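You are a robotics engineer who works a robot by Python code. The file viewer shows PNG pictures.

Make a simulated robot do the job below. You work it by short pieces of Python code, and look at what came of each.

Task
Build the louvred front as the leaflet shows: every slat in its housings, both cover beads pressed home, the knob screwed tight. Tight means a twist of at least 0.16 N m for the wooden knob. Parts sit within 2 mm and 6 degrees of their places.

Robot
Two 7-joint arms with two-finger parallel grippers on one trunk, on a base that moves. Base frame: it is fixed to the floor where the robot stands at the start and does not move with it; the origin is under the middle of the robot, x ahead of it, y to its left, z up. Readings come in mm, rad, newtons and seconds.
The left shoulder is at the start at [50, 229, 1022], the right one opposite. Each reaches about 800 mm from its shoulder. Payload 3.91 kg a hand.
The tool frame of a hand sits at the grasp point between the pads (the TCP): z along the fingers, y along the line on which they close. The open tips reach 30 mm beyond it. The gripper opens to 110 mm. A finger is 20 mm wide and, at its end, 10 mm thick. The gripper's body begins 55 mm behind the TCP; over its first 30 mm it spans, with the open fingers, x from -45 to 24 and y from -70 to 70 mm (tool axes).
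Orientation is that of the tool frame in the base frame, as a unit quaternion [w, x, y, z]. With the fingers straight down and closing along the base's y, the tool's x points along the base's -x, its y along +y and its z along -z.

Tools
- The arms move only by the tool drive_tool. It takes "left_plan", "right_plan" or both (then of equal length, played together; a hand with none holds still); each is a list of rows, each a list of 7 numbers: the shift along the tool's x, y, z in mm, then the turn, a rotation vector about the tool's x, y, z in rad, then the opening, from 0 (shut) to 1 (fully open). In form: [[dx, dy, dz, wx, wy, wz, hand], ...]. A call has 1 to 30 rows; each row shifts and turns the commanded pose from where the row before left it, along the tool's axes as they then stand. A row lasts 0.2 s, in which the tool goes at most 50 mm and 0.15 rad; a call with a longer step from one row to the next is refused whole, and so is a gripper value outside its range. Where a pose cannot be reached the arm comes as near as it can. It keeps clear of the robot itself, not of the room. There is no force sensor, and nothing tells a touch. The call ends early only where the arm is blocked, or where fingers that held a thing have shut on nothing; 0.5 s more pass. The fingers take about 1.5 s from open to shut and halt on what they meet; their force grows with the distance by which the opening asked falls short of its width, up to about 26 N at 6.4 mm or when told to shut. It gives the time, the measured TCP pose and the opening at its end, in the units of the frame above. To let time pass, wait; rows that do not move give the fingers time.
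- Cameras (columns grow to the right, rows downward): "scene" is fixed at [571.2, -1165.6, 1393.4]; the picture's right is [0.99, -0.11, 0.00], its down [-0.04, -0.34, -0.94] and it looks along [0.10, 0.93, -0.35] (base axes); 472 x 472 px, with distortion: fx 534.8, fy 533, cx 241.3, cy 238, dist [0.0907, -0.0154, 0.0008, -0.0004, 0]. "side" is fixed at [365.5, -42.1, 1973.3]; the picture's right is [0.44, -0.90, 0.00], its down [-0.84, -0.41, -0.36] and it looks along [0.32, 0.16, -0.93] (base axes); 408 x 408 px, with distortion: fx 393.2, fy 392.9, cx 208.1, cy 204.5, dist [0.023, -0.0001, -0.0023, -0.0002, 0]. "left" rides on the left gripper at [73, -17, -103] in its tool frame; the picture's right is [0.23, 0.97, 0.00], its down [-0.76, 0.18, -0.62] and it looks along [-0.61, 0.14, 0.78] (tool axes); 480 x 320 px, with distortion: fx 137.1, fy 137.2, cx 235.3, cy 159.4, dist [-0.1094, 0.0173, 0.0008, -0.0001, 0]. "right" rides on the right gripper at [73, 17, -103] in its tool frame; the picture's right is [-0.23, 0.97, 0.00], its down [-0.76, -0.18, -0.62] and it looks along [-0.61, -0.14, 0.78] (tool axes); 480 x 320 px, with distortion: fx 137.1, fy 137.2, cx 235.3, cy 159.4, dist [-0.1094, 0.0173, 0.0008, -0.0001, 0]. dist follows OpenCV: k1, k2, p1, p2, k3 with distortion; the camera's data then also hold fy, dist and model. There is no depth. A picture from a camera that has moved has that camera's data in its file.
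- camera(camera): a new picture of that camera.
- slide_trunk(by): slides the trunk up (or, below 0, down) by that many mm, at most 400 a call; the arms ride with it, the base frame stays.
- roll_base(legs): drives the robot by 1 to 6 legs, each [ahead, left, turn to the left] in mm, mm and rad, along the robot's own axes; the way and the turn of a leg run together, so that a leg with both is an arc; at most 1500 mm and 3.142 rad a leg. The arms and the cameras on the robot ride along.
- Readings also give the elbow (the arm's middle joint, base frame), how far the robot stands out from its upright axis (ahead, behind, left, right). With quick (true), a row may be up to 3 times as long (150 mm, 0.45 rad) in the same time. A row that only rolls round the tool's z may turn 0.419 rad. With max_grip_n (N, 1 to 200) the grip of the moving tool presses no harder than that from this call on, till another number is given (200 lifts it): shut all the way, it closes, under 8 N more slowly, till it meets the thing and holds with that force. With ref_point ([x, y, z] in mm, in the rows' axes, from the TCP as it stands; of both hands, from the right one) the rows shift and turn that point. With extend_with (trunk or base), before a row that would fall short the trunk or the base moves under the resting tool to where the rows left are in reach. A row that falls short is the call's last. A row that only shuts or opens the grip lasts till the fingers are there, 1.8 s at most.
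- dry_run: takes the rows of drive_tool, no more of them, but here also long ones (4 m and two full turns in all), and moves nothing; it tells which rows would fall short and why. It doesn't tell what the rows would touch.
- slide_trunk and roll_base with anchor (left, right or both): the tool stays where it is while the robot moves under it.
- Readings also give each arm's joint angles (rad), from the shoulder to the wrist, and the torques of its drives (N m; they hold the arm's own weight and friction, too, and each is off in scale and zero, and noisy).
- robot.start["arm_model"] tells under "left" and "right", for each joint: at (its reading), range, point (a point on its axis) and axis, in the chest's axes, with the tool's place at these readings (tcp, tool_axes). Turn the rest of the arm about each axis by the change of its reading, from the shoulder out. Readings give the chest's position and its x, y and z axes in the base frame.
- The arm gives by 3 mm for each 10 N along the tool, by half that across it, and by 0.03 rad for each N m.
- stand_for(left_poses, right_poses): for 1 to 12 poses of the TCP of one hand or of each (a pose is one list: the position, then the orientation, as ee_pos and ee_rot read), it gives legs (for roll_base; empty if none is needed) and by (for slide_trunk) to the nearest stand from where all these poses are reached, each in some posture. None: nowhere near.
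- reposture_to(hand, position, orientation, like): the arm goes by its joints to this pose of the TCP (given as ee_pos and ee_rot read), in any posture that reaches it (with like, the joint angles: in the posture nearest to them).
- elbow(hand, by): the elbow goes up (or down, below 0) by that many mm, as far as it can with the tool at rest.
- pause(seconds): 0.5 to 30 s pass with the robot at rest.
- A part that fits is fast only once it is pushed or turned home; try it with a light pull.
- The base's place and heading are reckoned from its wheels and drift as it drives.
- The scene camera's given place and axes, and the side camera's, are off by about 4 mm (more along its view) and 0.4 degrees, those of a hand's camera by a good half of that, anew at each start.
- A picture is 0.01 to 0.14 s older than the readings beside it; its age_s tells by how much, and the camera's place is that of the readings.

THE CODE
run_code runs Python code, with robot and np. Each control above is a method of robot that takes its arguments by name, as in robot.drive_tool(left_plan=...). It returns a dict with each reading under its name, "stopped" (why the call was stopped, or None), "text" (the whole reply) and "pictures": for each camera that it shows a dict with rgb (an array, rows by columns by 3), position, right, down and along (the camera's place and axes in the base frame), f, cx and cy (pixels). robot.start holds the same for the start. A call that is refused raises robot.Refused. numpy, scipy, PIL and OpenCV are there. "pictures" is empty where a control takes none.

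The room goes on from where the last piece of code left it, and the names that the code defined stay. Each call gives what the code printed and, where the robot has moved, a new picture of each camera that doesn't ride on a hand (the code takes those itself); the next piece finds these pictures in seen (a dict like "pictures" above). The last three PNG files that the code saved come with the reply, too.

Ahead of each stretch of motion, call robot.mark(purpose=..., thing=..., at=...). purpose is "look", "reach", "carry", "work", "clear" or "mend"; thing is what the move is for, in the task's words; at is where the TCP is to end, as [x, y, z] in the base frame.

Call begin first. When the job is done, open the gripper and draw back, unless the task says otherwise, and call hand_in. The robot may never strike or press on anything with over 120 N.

Request:
begin()

```text
The code runs in /workdir/runs/start0.
time: 0.0
left_ee_pos: [402.1, 189.5, 1140.8]
left_ee_rot: [-0.001, 0.0, 1.0, 0.0]
left_width: 110.0
left_joint angles: [2.295, 0.658, -1.583, 1.515, 2.159, -2.011, 0.988]
left_joint torques: [7.64, -0.74, 3.71, -2.4, 0.04, 0.1, 0.09]
left_elbow: [242.1, 405.1, 1194.7]
right_ee_pos: [326.3, -133.5, 1096.2]
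right_ee_rot: [0.0, 0.0, 1.0, 0.0]
right_width: 110.2
right_joint angles: [2.047, 0.63, -1.216, 1.873, -0.958, 2.011, -1.686]
right_joint torques: [11.92, -1.22, 4.75, -2.65, -0.05, 0.1, 0.07]
right_elbow: [279.2, -395.4, 1148.1]
trunk travel left (down, up): [-242.0, 261.0]
robot x, y, heading: [-2.2, -0.2, -0.001]
stands out: [451.0, 295.0, 466.0, 463.0]
chest position: [0.3, -0.8, 1022.5]
chest axes: [[1.0, 0.0, 0.0], [0.0, 1.0, 0.0], [0.0, 0.0, 1.0]]
at 0 s; pictures: scene, side
```

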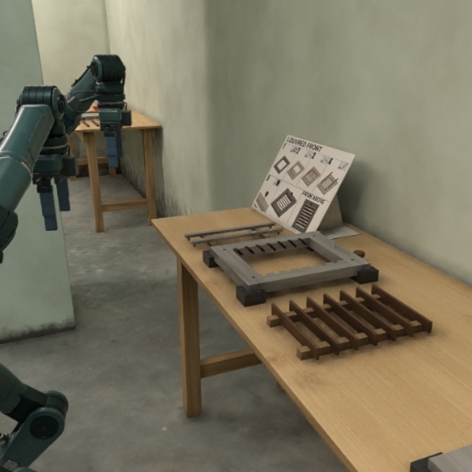

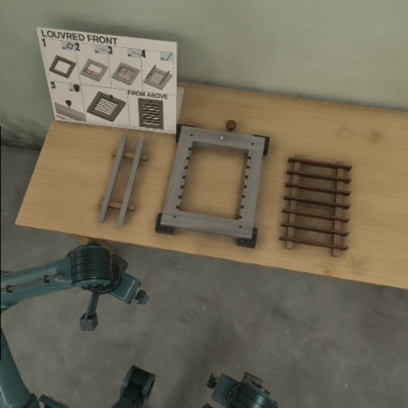

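```python
import cv2, json
from PIL import Image
print(robot.start.keys())
for k,v in robot.start.items():
    if k not in('pictures','text'): print(k, v)
for k,p in robot.start['pictures'].items():
    print(k,{a:(b if a!='rgb' else b.shape) for a,b in p.items()})
def save(name,rgb,s=1,box=None):
    if box is not None:
        x0,y0,x1,y1=box; rgb=rgb[y0:y1,x0:x1]
    im=cv2.resize(np.asarray(rgb).astype(np.uint8),None,fx=s,fy=s,interpolation=cv2.INTER_CUBIC)
    Image.fromarray(im).save(name)
P=robot.start['pictures']
save('a.png',P['side']['rgb'],6,(25,15,195,145))
save('b.png',P['side']['rgb'],4,(80,100,370,280))
save('c.png',P['scene']['rgb'],4,(170,120,450,380))
```

```text
dict_keys(['stopped', 'text', 'time', 'left_ee_pos', 'left_ee_rot', 'left_width', 'left_joint angles', 'left_joint torques', 'left_elbow', 'right_ee_pos', 'right_ee_rot', 'right_width', 'right_joint angles', 'right_joint torques', 'right_elbow', 'trunk travel left (down, up)', 'robot x, y, heading', 'stands out', 'chest position', 'chest axes', 'pictures', 'arm_model'])
stopped None
time 0.0
left_ee_pos [402.1, 189.5, 1140.8]
left_ee_rot [-0.001, 0.0, 1.0, 0.0]
left_width 110.0
left_joint angles [2.295, 0.658, -1.583, 1.515, 2.159, -2.011, 0.988]
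left_joint torques [7.64, -0.74, 3.71, -2.4, 0.04, 0.1, 0.09]
left_elbow [242.1, 405.1, 1194.7]
right_ee_pos [326.3, -133.5, 1096.2]
right_ee_rot [0.0, 0.0, 1.0, 0.0]
right_width 110.2
right_joint angles [2.047, 0.63, -1.216, 1.873, -0.958, 2.011, -1.686]
right_joint torques [11.92, -1.22, 4.75, -2.65, -0.05, 0.1, 0.07]
right_elbow [279.2, -395.4, 1148.1]
trunk travel left (down, up) [-242.0, 261.0]
robot x, y, heading [-2.2, -0.2, -0.001]
stands out [451.0, 295.0, 466.0, 463.0]
chest position [0.3, -0.8, 1022.5]
chest axes [[1.0, 0.0, 0.0], [0.0, 1.0, 0.0], [0.0, 0.0, 1.0]]
arm_model {'left': {'at': [2.29493, 0.65834, -1.58266, 1.51442, 2.15862, -2.0101, 0.98786], 'range': [[-1.15192, 2.96706], [-0.40143, 2.56563], [-2.56563, 2.56563], [0.03491, 2.51327], [-2.86234, 2.86234], [-2.00713, 2.00713], [-3.00197, 3.00197]], 'point': [[50.0, 164.6, 0.0], [50.0, 229.0, 0.0], [105.1, 285.9, 48.7], [243.0, 402.8, 170.4], [302.2, 343.4, 221.2], [404.0, 189.4, 307.9], [403.9, 189.3, 252.9]], 'axis': [[0.0, -1.0, 0.0], [-0.6625, 0.0, 0.7491], [-0.5925, -0.6118, -0.524], [0.657, 0.0095, -0.7539], [-0.4988, 0.7553, -0.4252], [-0.8348, -0.5506, 0.0013], [0.0011, 0.0006, 1.0]], 'slides': [False, False, False, False, False, False, False], 'tcp': [403.7, 189.2, 117.9], 'tool_axes': [[-1.0, -0.0002, 0.0011], [-0.0002, 1.0, -0.0006], [-0.0011, -0.0006, -1.0]]}, 'right': {'at': [2.04675, 0.62954, -1.21719, 1.87239, -0.95784, 2.00992, -1.68599], 'range': [[-1.15192, 2.96706], [-0.40143, 2.56563], [-2.56563, 2.56563], [0.03491, 2.51327], [-2.86234, 2.86234], [-2.00713, 2.00713], [-3.00197, 3.00197]], 'point': [[50.0, -164.6, 0.0], [50.0, -229.0, 0.0], [116.8, -283.8, 34.4], [279.4, -396.4, 126.0], [305.0, -316.8, 177.3], [326.2, -133.4, 264.1], [326.2, -133.4, 209.1]], 'axis': [[0.0, -1.0, 0.0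], [0.4581, 0.0, -0.8889], [0.7185, -0.5888, 0.3703], [-0.611, -0.2799, 0.7405], [0.1039, 0.8989, 0.4256], [-0.9934, 0.1146, 0.0006], [-0.0005, 0.0005, -1.0]], 'slides': [False, False, False, False, False, False, False], 'tcp': [326.1, -133.3, 74.1], 'tool_axes': [[-1.0, -0.0004, 0.0005], [-0.0004, 1.0, 0.0005], [-0.0005, 0.0005, -1.0]]}}
scene {'position': array([  571.2, -1165.6,  1393.4]), 'right': array([ 0.9939, -0.1104,  0.    ]), 'down': array([-0.0382, -0.3442, -0.9381]), 'along': array([ 0.1035,  0.9324, -0.3463]), 'f': 534.8, 'cx': 241.3, 'cy': 238.0, 'fy': 533.0, 'dist': array([ 0.0907, -0.0154,  0.0008, -0.0004,  0.    ]), 'model': 'radial', 'age_s': 0.132, 'rgb': (472, 472, 3)}
right {'position': array([ 253.2, -115.8, 1200. ]), 'right': array([ 2.268e-01,  9.739e-01, -1.000e-04]), 'down': array([ 0.7619, -0.1774,  0.623 ]), 'along': array([ 0.6067, -0.1414, -0.7822]), 'f': 137.1, 'cx': 235.3, 'cy': 159.4, 'fy': 137.2, 'dist': array([-1.094e-01,  1.730e-02,  8.000e-04, -1.000e-04,  0.000e+00]), 'model': 'radial', 'age_s': 0.122, 'rgb': (320, 480, 3)}
left {'position': array([ 330.9,  172. , 1242.7]), 'right': array([-0.2287,  0.9735, -0.0017]), 'down': array([0.7619, 0.18  , 0.6222]), 'along': array([ 0.606 ,  0.1411, -0.7828]), 'f': 137.1, 'cx': 235.3, 'cy': 159.4, 'fy': 137.2, 'dist': array([-1.094e-01,  1.730e-02,  8.000e-04, -1.000e-04,  0.000e+00]), 'model': 'radial', 'age_s': 0.106, 'rgb': (320, 480, 3)}
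side {'position': array([ 365.5,  -42.1, 1973.3]), 'right': array([ 0.4398, -0.8981,  0.    ]), 'down': array([-0.8375, -0.4102, -0.3612]), 'along': array([ 0.3244,  0.1589, -0.9325]), 'f': 393.2, 'cx': 208.1, 'cy': 204.5, 'fy': 392.9, 'dist': array([ 0.023 , -0.0001, -0.0023, -0.0002,  0.    ]), 'model': 'radial', 'age_s': 0.123, 'rgb': (408, 408, 3)}
at 0 s; pictures: a.png, b.png, c.png
```

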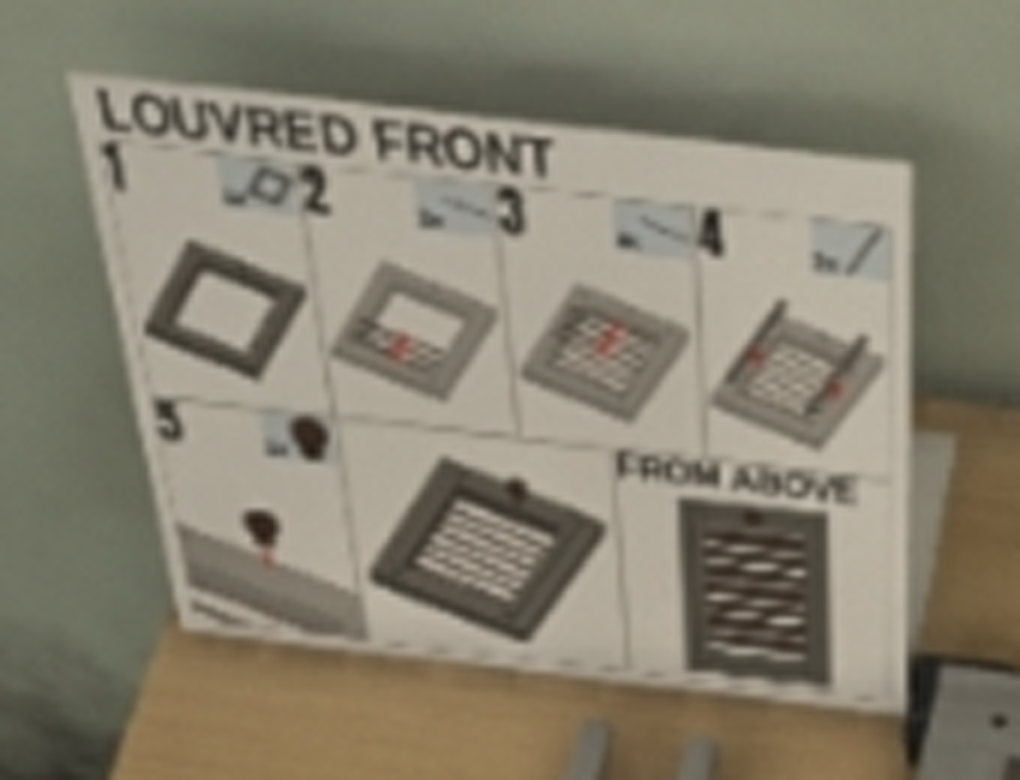

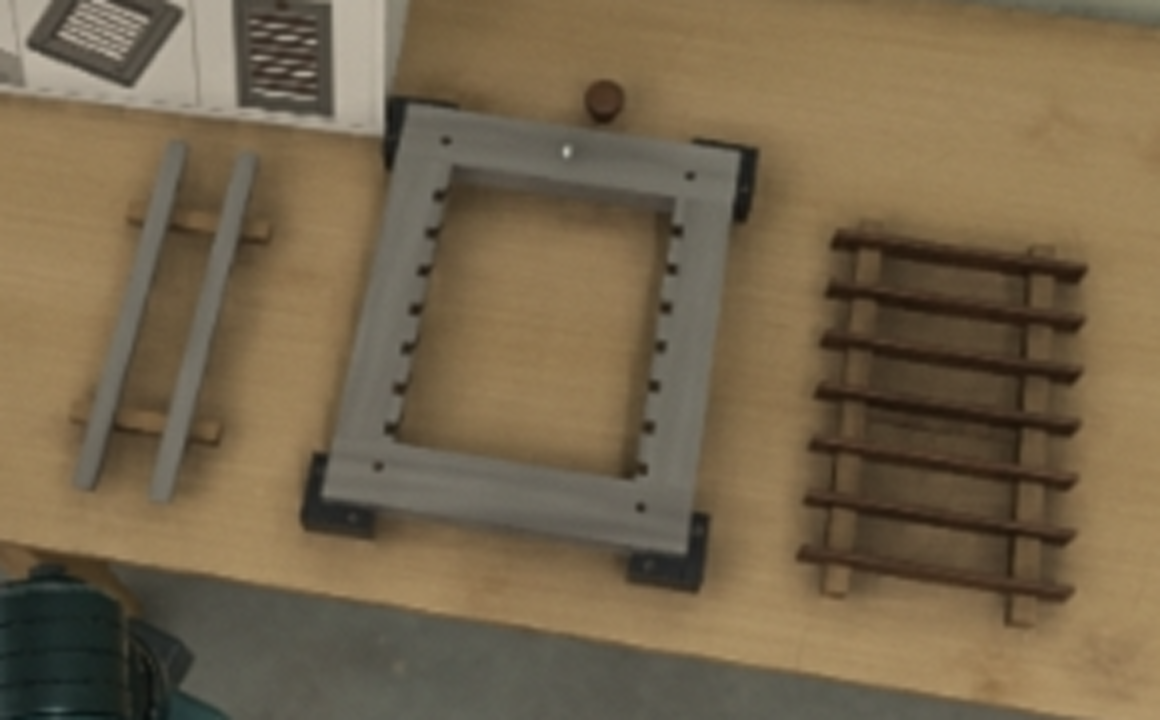

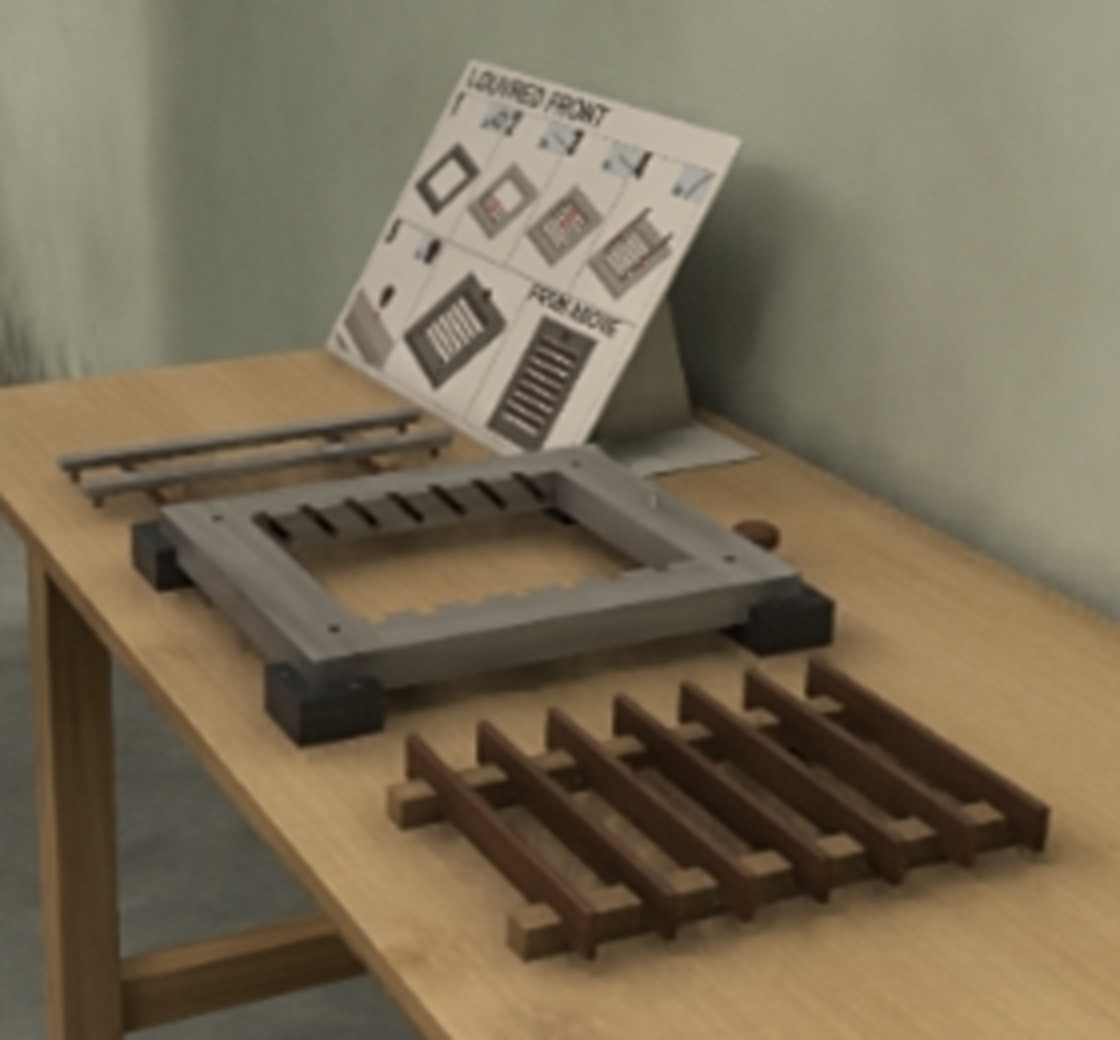

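```python
r=robot.camera(camera='side'); print(r.keys()); print(r['text'])
a=r['pictures']['side']['rgb'].astype(float); b=robot.camera(camera='side')['pictures']['side']['rgb'].astype(float)
print(np.abs(a-b).mean(), np.abs(a-P['side']['rgb']).mean())
save('a.png',P['left']['rgb'],3)
save('b.png',P['right']['rgb'],3)
```

```text
dict_keys(['stopped', 'text', 'taken', 'pictures'])
taken
0.8082888792772011 0.8081146674356017
at 0 s; pictures: a.png, b.png
```

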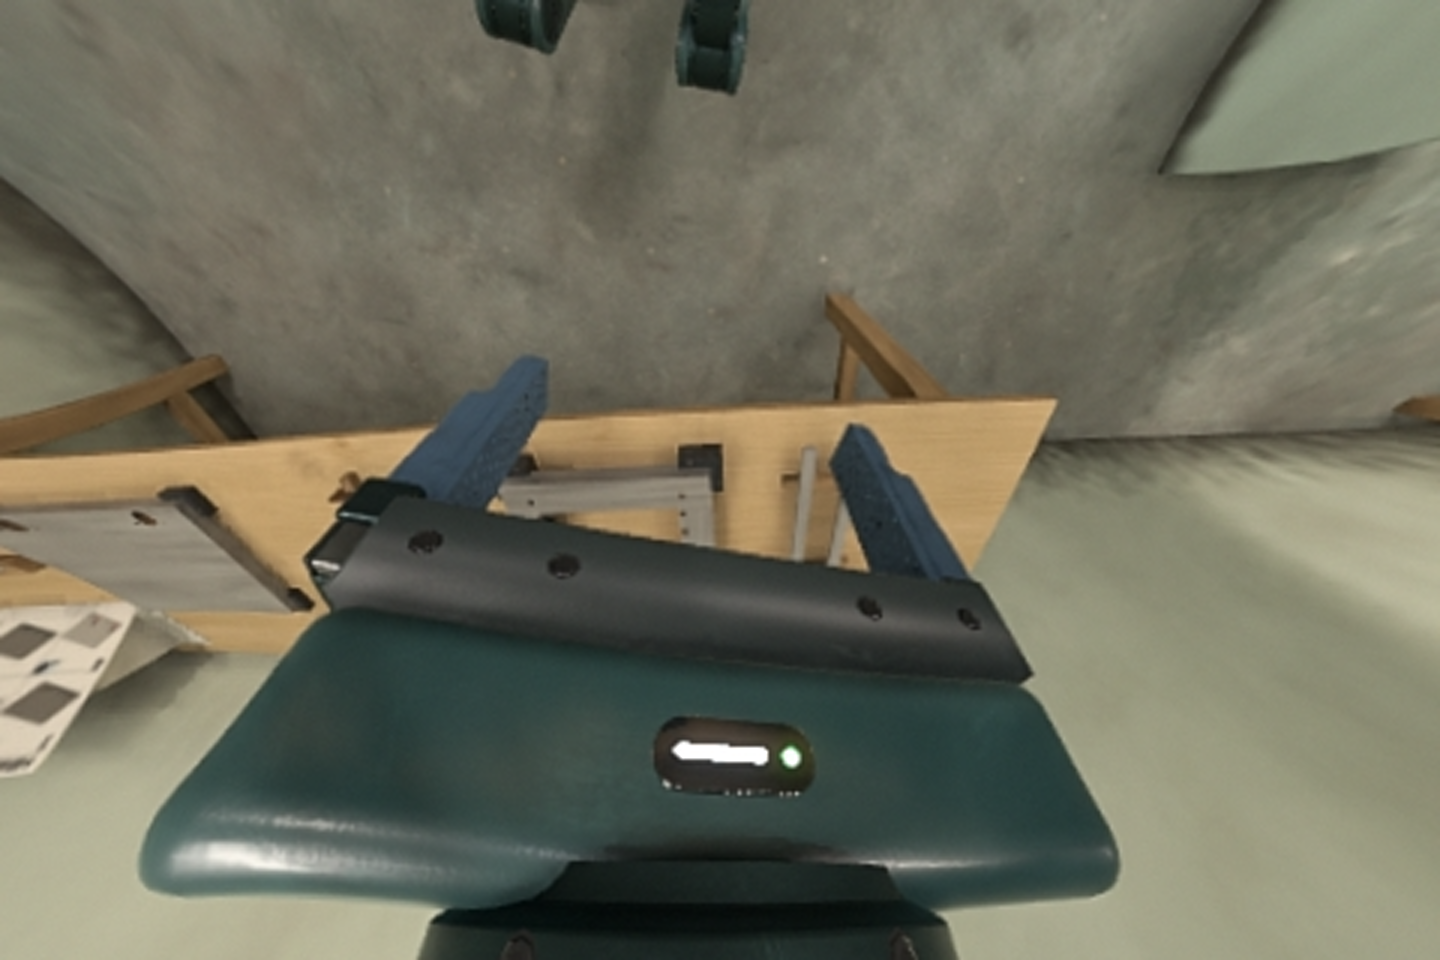

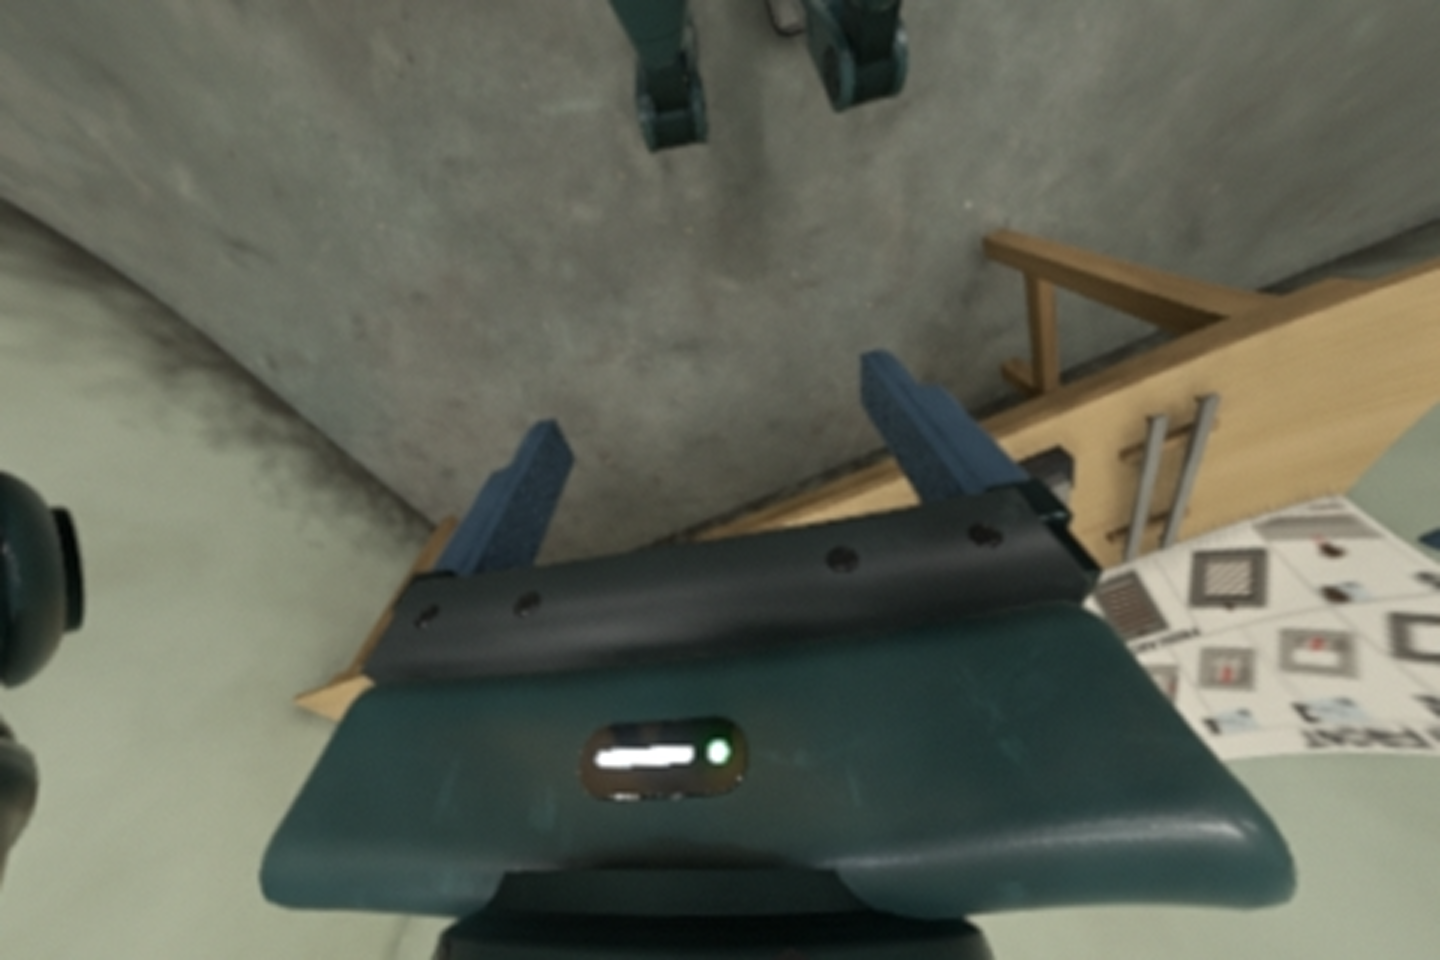

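```python
from scipy.spatial.transform import Rotation as Rot
from scipy.optimize import least_squares
np.set_printoptions(precision=2,suppress=True,linewidth=160)
def camR(c):
    M=np.array([c['right'],c['down'],c['along']],float)
    U,_,Vt=np.linalg.svd(M); return U@Vt
def K(c): return np.array([[c['f'],0,c['cx']],[0,c.get('fy',c['f']),c['cy']],[0,0,1.]])
def proj(c,X):
    X=np.atleast_2d(np.asarray(X,float)); Y=(X-np.asarray(c['position']))@camR(c).T
    x=Y[:,0]/Y[:,2]; y=Y[:,1]/Y[:,2]; k1,k2,p1,p2,k3=c['dist']; r2=x*x+y*y
    d=1+k1*r2+k2*r2**2+k3*r2**3
    xd=x*d+2*p1*x*y+p2*(r2+2*x*x); yd=y*d+p1*(r2+2*y*y)+2*p2*x*y
    return np.c_[c['f']*xd+c['cx'],c['fy']*yd+c['cy']]
def ray(c,uv):
    uv=np.atleast_2d(np.asarray(uv,float))
    n=cv2.undistortPointsIter(uv.reshape(-1,1,2),K(c),np.asarray(c['dist'],float),None,None,(cv2.TERM_CRITERIA_COUNT|cv2.TERM_CRITERIA_EPS,100,1e-10)).reshape(-1,2)
    d=np.c_[n,np.ones(len(n))]@camR(c); return d/np.linalg.norm(d,axis=1,keepdims=True)
def onz(c,uv,z):
    d=ray(c,uv); o=np.asarray(c['position']); return o+d*((z-o[2])/d[:,2])[:,None]
def tri(obs):
    A=np.zeros((3,3));b=np.zeros(3)
    for c,uv in obs:
        d=ray(c,uv)[0];M=np.eye(3)-np.outer(d,d);A+=M;b+=M@c['position']
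    X=np.linalg.solve(A,b)
    return X,[ (proj(c,X)[0]-np.array(uv)).round(2) for c,uv in obs]
def avg(cam,n=8):
    L=[robot.camera(camera=cam)['pictures'][cam] for i in range(n)]
    c=dict(L[-1]); c['rgb']=np.mean([l['rgb'].astype(float) for l in L],0); return c
def zoom(name,c,box,s,pts=None,gain=1.0,grid=10,lines=None,gamma=1.0):
    x0,y0,x1,y1=box
    im=np.asarray(c['rgb'],float)[y0:y1,x0:x1]
    im=255*np.clip(im*gain/255,0,1)**gamma
    im=np.clip(cv2.resize(im,None,fx=s,fy=s,interpolation=cv2.INTER_CUBIC),0,255).astype(np.uint8).copy()
    f=lambda p:(int(round(((p[0]-x0+.5)*s-.5)*16)),int(round(((p[1]-y0+.5)*s-.5)*16)))
    if grid:
        for x in range((x0//grid+1)*grid,x1,grid):
            X=int((x-x0+.5)*s); cv2.line(im,(X,0),(X,8),(255,255,0),1); cv2.putText(im,str(x),(X-12,20),0,.35,(255,255,0),1)
        for y in range((y0//grid+1)*grid,y1,grid):
            Y=int((y-y0+.5)*s); cv2.line(im,(0,Y),(8,Y),(255,255,0),1); cv2.putText(im,str(y),(10,Y+4),0,.35,(255,255,0),1)
    if lines is not None:
        for L in lines:
            for a,b in zip(L[:-1],L[1:]):
                if np.all(np.abs(np.r_[a,b])<3000): cv2.line(im,f(a),f(b),(0,255,255),1,cv2.LINE_AA,4)
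    if pts is not None:
        for p in pts:
            if np.all(np.abs(p)<3000): cv2.circle(im,f(p),32,(255,0,0),-1,cv2.LINE_AA,4)
    Image.fromarray(im).save(name)
S0=avg('side');C0=avg('scene')
zoom('a.png',S0,(145,110,285,260),8,gain=1.3)
zoom('b.png',C0,(195,220,390,315),8,gain=1.4)
zoom('c.png',S0,(270,145,360,265),9,gain=1.5)
```

```text
at 0 s; pictures: a.png, b.png, c.png
```

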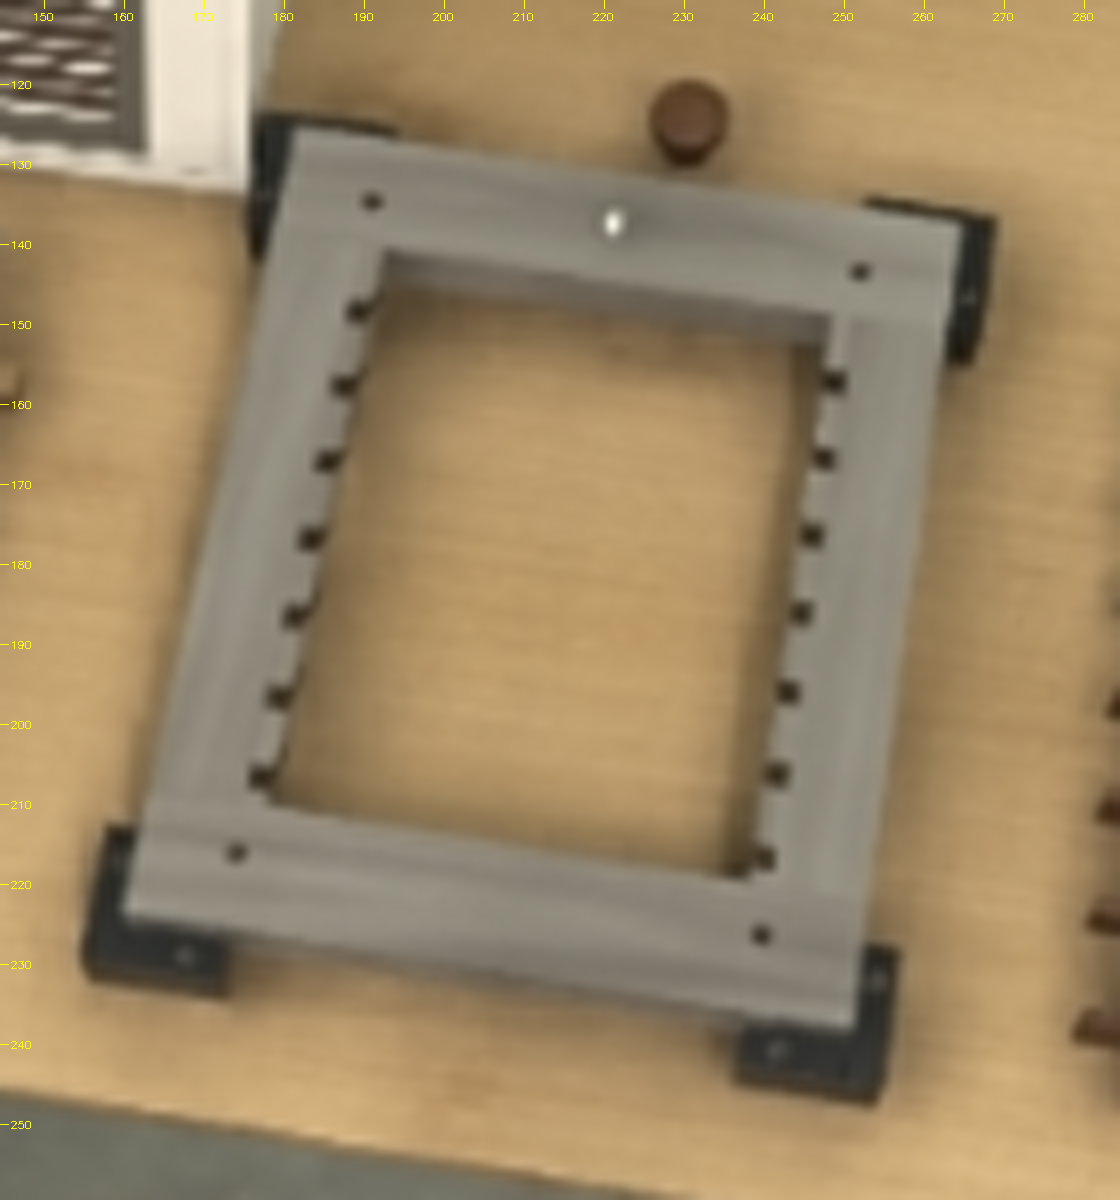

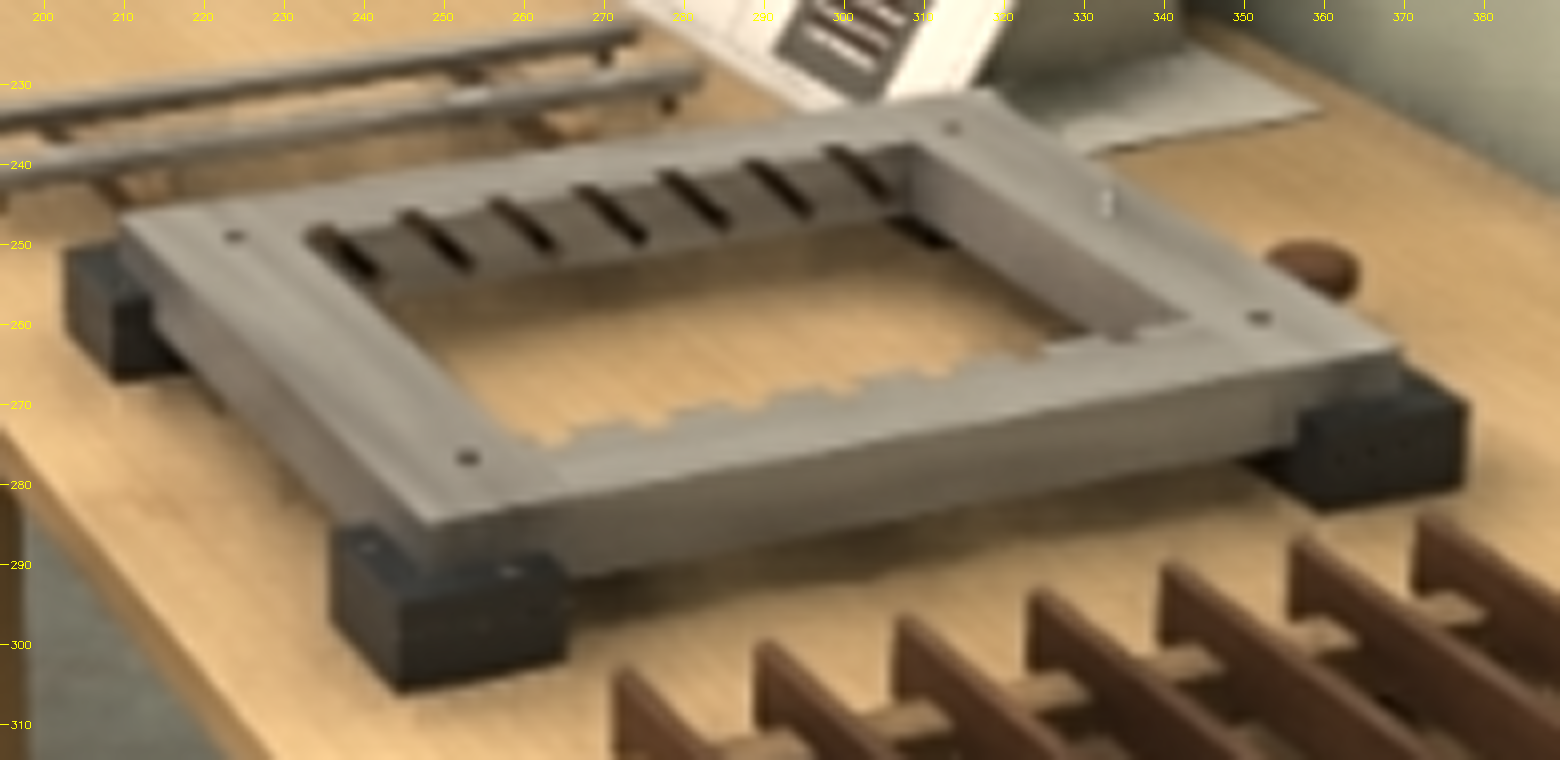

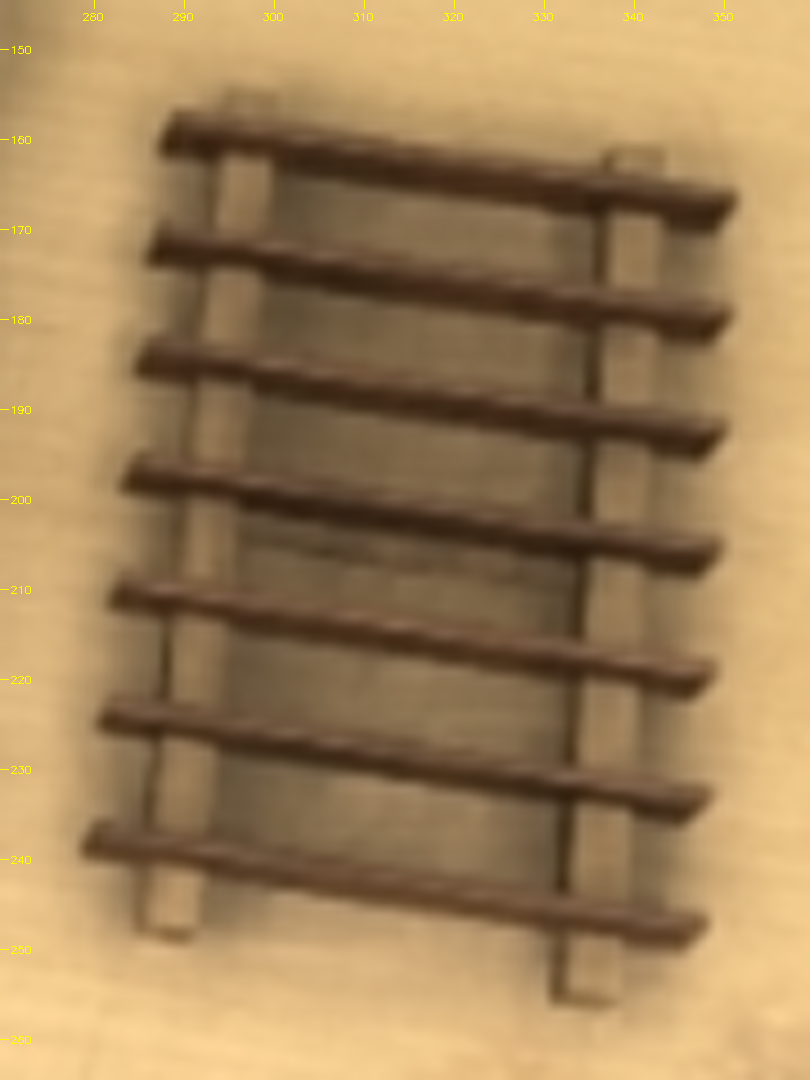

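```python
def uz(box,s,X,Y): return (box[0]+(X+.5)/s-.5, box[1]+(Y+.5)/s-.5)
sa=lambda X,Y:uz((145,110),8,X,Y); sb=lambda X,Y:uz((195,220),8,X,Y); sc=lambda X,Y:uz((270,145),9,X,Y)
feat={'hNL':(sa(236,853),sb(235,236)),'hNR':(sa(761,935),sb(468,458)),'hFL':(sa(372,201),sb(952,128)),'hFR':(sa(860,272),sb(1260,318)),
'cNL':(sa(123,912),sb(119,214)),'cNR':(sa(854,1029),sb(428,524)),'cFL':(sa(295,126),sb(990,90)),'cFR':(sa(962,222),sb(1402,346)),
'iFL':(sa(386,249),sb(913,142)),'iFR':(sa(833,313),sb(1194,318)),'stud':(sa(613,221),sb(1107,200)),'knob':(sa(689,113),sb(1313,260)),
's1L':(sc(93,826),sb(625,668)),'s7L':(sc(178,113),sb(1432,510))}
T={}
for k,(a,b) in feat.items():
    T[k],e=tri([(S0,a),(C0,b)]); print(k,T[k],e)
for a,b in [('hNL','hNR'),('hFL','hFR'),('hNL','hFL'),('hNR','hFR'),('cNL','cNR'),('cNR','cFR'),('iFL','iFR'),('s1L','s7L')]:
    d=T[b]-T[a];print(a,b,np.linalg.norm(d),np.degrees(np.arctan2(d[1],d[0])))
zoom('a.png',C0,(255,275,445,370),8,gain=1.6)
zoom('b.png',C0,(175,210,295,255),12,gain=1.4)
zoom('c.png',S0,(85,125,165,235),9,gain=1.4)
```

```text
hNL [677.39 226.14 845.51] [array([-0.08,  0.19]), array([ 0.21, -0.07])]
hNR [734.91  33.46 844.49] [array([-0.18,  0.4 ]), array([ 0.5 , -0.18])]
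hFL [953.83 309.16 845.09] [array([-0.15,  0.32]), array([ 0.35, -0.16])]
hFR [1011.27  114.98  845.61] [array([-0.19,  0.35]), array([ 0.44, -0.21])]
cNL [638.1  253.54 844.87] [array([-0.05,  0.13]), array([ 0.14, -0.04])]
cNR [716.66 -12.87 844.62] [array([-0.17,  0.39]), array([ 0.49, -0.17])]
cFL [977.18 355.7  841.5 ] [array([ 0.27, -0.55]), array([-0.6 ,  0.28])]
cFR [1050.31   86.83  845.85] [array([-0.27,  0.48]), array([ 0.61, -0.31])]
iFL [935.49 293.46 846.05] [array([-0.18,  0.38]), array([ 0.42, -0.19])]
iFR [989.34 117.16 845.58] [array([-0.16,  0.3 ]), array([ 0.37, -0.18])]
stud [986.27 214.65 850.65] [array([-0.12,  0.23]), array([ 0.27, -0.13])]
knob [1062.5   214.2   824.57] [array([-0.1 ,  0.18]), array([ 0.22, -0.11])]
s1L [763.89 -87.51 832.04] [array([-0.16,  0.35]), array([ 0.47, -0.17])]
s7L [1025.58  -12.57  833.82] [array([-0.14,  0.24]), array([ 0.34, -0.16])]
hNL hNR 201.0873370306476 -73.38075349180242
hFL hFR 202.4899030289325 -73.51985444644642
hNL hFL 288.6286350633626 16.71517931112441
hNR hFR 288.13997678275666 16.436186787765976
cNL cNR 277.7464995282262 -73.56999680094077
cNR cFR 348.226940407817 16.636477896151177
iFL iFR 184.34489754962894 -73.01548778063272
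s1L s7L 272.2134836139632 15.9798069000229
at 0 s; pictures: a.png, b.png, c.png
```

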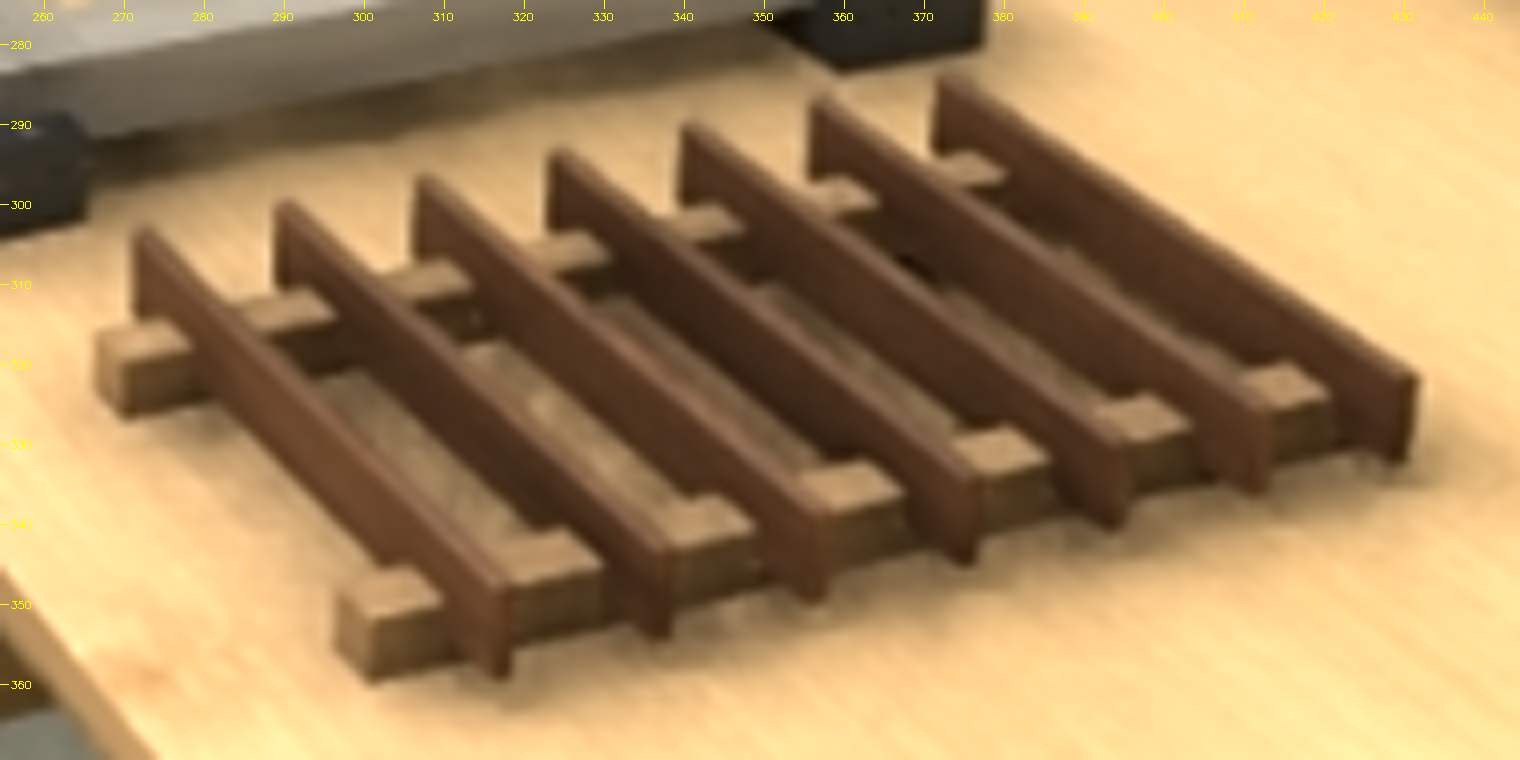

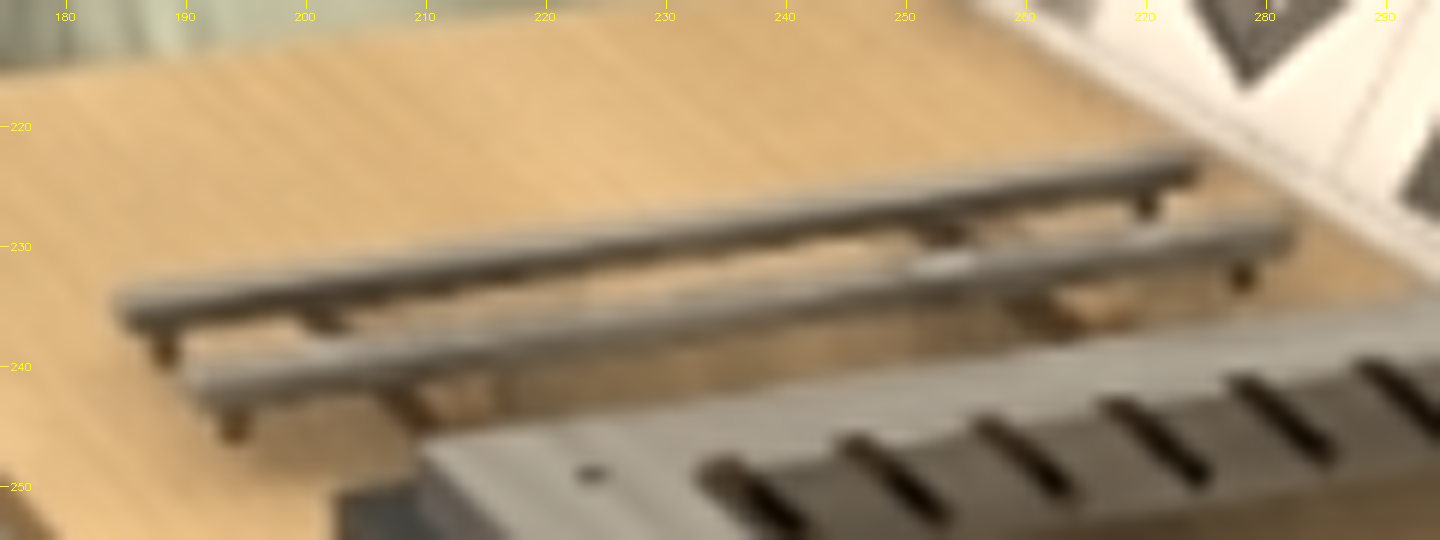

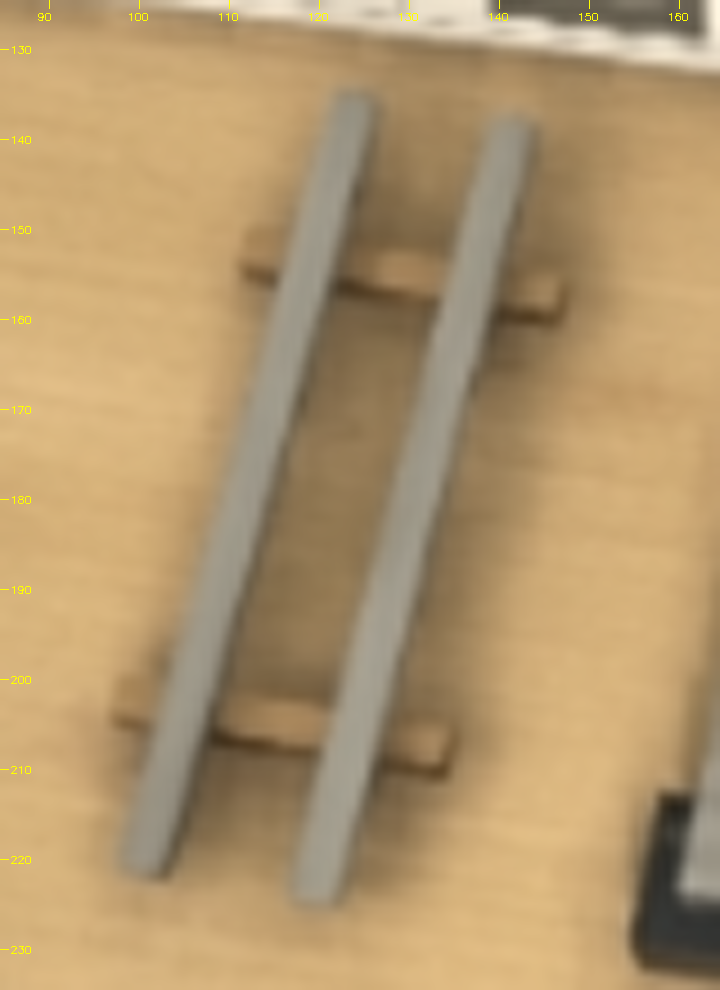

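```python
FO=np.mean([T[k] for k in('hNL','hNR','hFL','hFR')],0); FA=np.radians(16.55)
def Rz(a): return Rot.from_rotvec([0,0,a]).as_matrix()
def W(p): return np.asarray(p,float)@Rz(FA).T+FO
def F(p): return (np.asarray(p,float)-FO)@Rz(FA)
print(FO)
for k in T: print(k,F(T[k]))
def rect(name,c,fn,ar,br,s,gain=1.4,grid=10,lab=20,marks=None,gamma=1.0,ret=False,lines=None):
    # picture right = a, picture down = b ; fn(a,b)->world
    na=int(abs(ar[1]-ar[0])*s);nb=int(abs(br[1]-br[0])*s)
    A,B=np.meshgrid(np.linspace(*ar,na+1),np.linspace(*br,nb+1))
    uv=proj(c,fn(A.ravel(),B.ravel())).reshape(A.shape+(2,)).astype(np.float32)
    im=cv2.remap(np.asarray(c['rgb'],np.float32),uv[...,0],uv[...,1],cv2.INTER_CUBIC)
    im=(255*np.clip(im*gain/255,0,1)**gamma).astype(np.uint8).copy()
    fx=lambda a:(a-ar[0])/(ar[1]-ar[0])*na; fy=lambda b:(b-br[0])/(br[1]-br[0])*nb
    for a in range(int(np.ceil(min(ar)/grid))*grid,int(max(ar))+1,grid):
        X=int(round(fx(a)));cv2.line(im,(X,0),(X,7),(255,255,0),1)
        if a%lab==0: cv2.putText(im,str(a),(X-12,20),0,.38,(255,255,0),1)
    for b in range(int(np.ceil(min(br)/grid))*grid,int(max(br))+1,grid):
        Y=int(round(fy(b)));cv2.line(im,(0,Y),(7,Y),(255,255,0),1)
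        if b%lab==0: cv2.putText(im,str(b),(9,Y+4),0,.38,(255,255,0),1)
    if marks is not None:
        for a,b in marks: cv2.circle(im,(int(round(fx(a))),int(round(fy(b)))),2,(255,0,0),-1)
    if lines is not None:
        for L in lines:
            for p,q in zip(L[:-1],L[1:]): cv2.line(im,(int(fx(p[0])*16),int(fy(p[1])*16)),(int(fx(q[0])*16),int(fy(q[1])*16)),(0,255,255),1,cv2.LINE_AA,4)
    if name: Image.fromarray(im).save(name)
    return im if (ret or not name) else None
top=lambda w:(lambda v,u:W(np.c_[u,v,0*u+w]))
wall=lambda v:(lambda u,w:W(np.c_[u,0*u+v,w]))
rect('a.png',S0,top(0),(160,-160),(200,-200),3)
im1=rect(None,C0,wall(92),(-180,180),(20,-60),4,gain=1.7)
im2=rect(None,C0,wall(-139),(-180,180),(20,-60),4,gain=1.7)
im3=rect(None,C0,wall(-422),(-180,180),(20,-60),4,gain=1.7)
Image.fromarray(np.vstack([im1,im2,im3])).save('b.png')
sd=lambda X,Y:uz((255,275),8,X,Y); se=lambda X,Y:uz((175,210),12,X,Y); sf=lambda X,Y:uz((85,125),9,X,Y)
for k,(a,b) in {'s1R':(sc(708,920),sd(508,587)),'s7R':(sc(738,194),sd(1413,375)),'b1N':(sf(315,903),se(190,375)),'b1F':(sf(518,115),se(1290,220)),'b2N':(sf(143,873),se(118,295)),'b2F':(sf(357,90),se(1193,150)),'rackbot':(sc(551,1005),sd(337,645))}.items():
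    T[k],e=tri([(S0,a),(C0,b)]); print(k,T[k],F(T[k]),e)
print(tri([(S0,(14.5,224)),(C0,(150,220))]), F(tri([(S0,(14.5,224)),(C0,(150,220))])[0]))
```

```text
[844.35 170.93 845.17]
hNL [-144.31  100.48    0.33]
hNR [-144.07 -100.61   -0.68]
hFL [144.31 101.31  -0.08]
hFR [ 144.07 -101.18    0.44]
cNL [-174.17  137.93   -0.31]
cNR [-174.75 -139.82   -0.56]
cFL [179.96 139.28  -3.68]
cFR [ 173.47 -139.29    0.68]
iFL [122.27  91.49   0.88]
iFR [123.66 -92.85   0.4 ]
stud [148.49   1.48   5.47]
knob [221.44 -20.67 -20.6 ]
s1L [-150.75 -224.82  -13.13]
s7L [ 121.45 -227.53  -11.36]
s1R [ 821.66 -282.18  831.92] [-150.82 -427.88  -13.25] [array([-0.39,  0.78]), array([ 1.24, -0.49])]
s7R [1082.71 -204.33  832.39] [ 121.59 -427.61  -12.79] [array([-0.27,  0.41]), array([ 0.67, -0.33])]
b1N [585.74 369.34 820.62] [-191.38  263.85  -24.56] [array([-0.03,  0.07]), array([ 0.07, -0.02])]
b1F [886.07 460.04 819.73] [122.35 265.25 -25.44] [array([-0.07,  0.15]), array([ 0.16, -0.07])]
b2N [568.57 426.93 822.39] [-191.43  323.95  -22.79] [array([-0.07,  0.15]), array([ 0.16, -0.04])]
b2F [868.88 518.86 820.71] [122.62 326.53 -24.46] [array([-0.01,  0.03]), array([ 0.03, -0.01])]
rackbot [ 785.58 -251.7   797.91] [-176.72 -388.39  -47.26] [array([-0.13,  0.28]), array([ 0.44, -0.16])]
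(array([448.57, 676.68, 791.32]), [array([-0.08,  0.16]), array([ 0.15, -0.03])]) [-235.32  597.54  -53.85]
at 0 s; pictures: a.png, b.png
```

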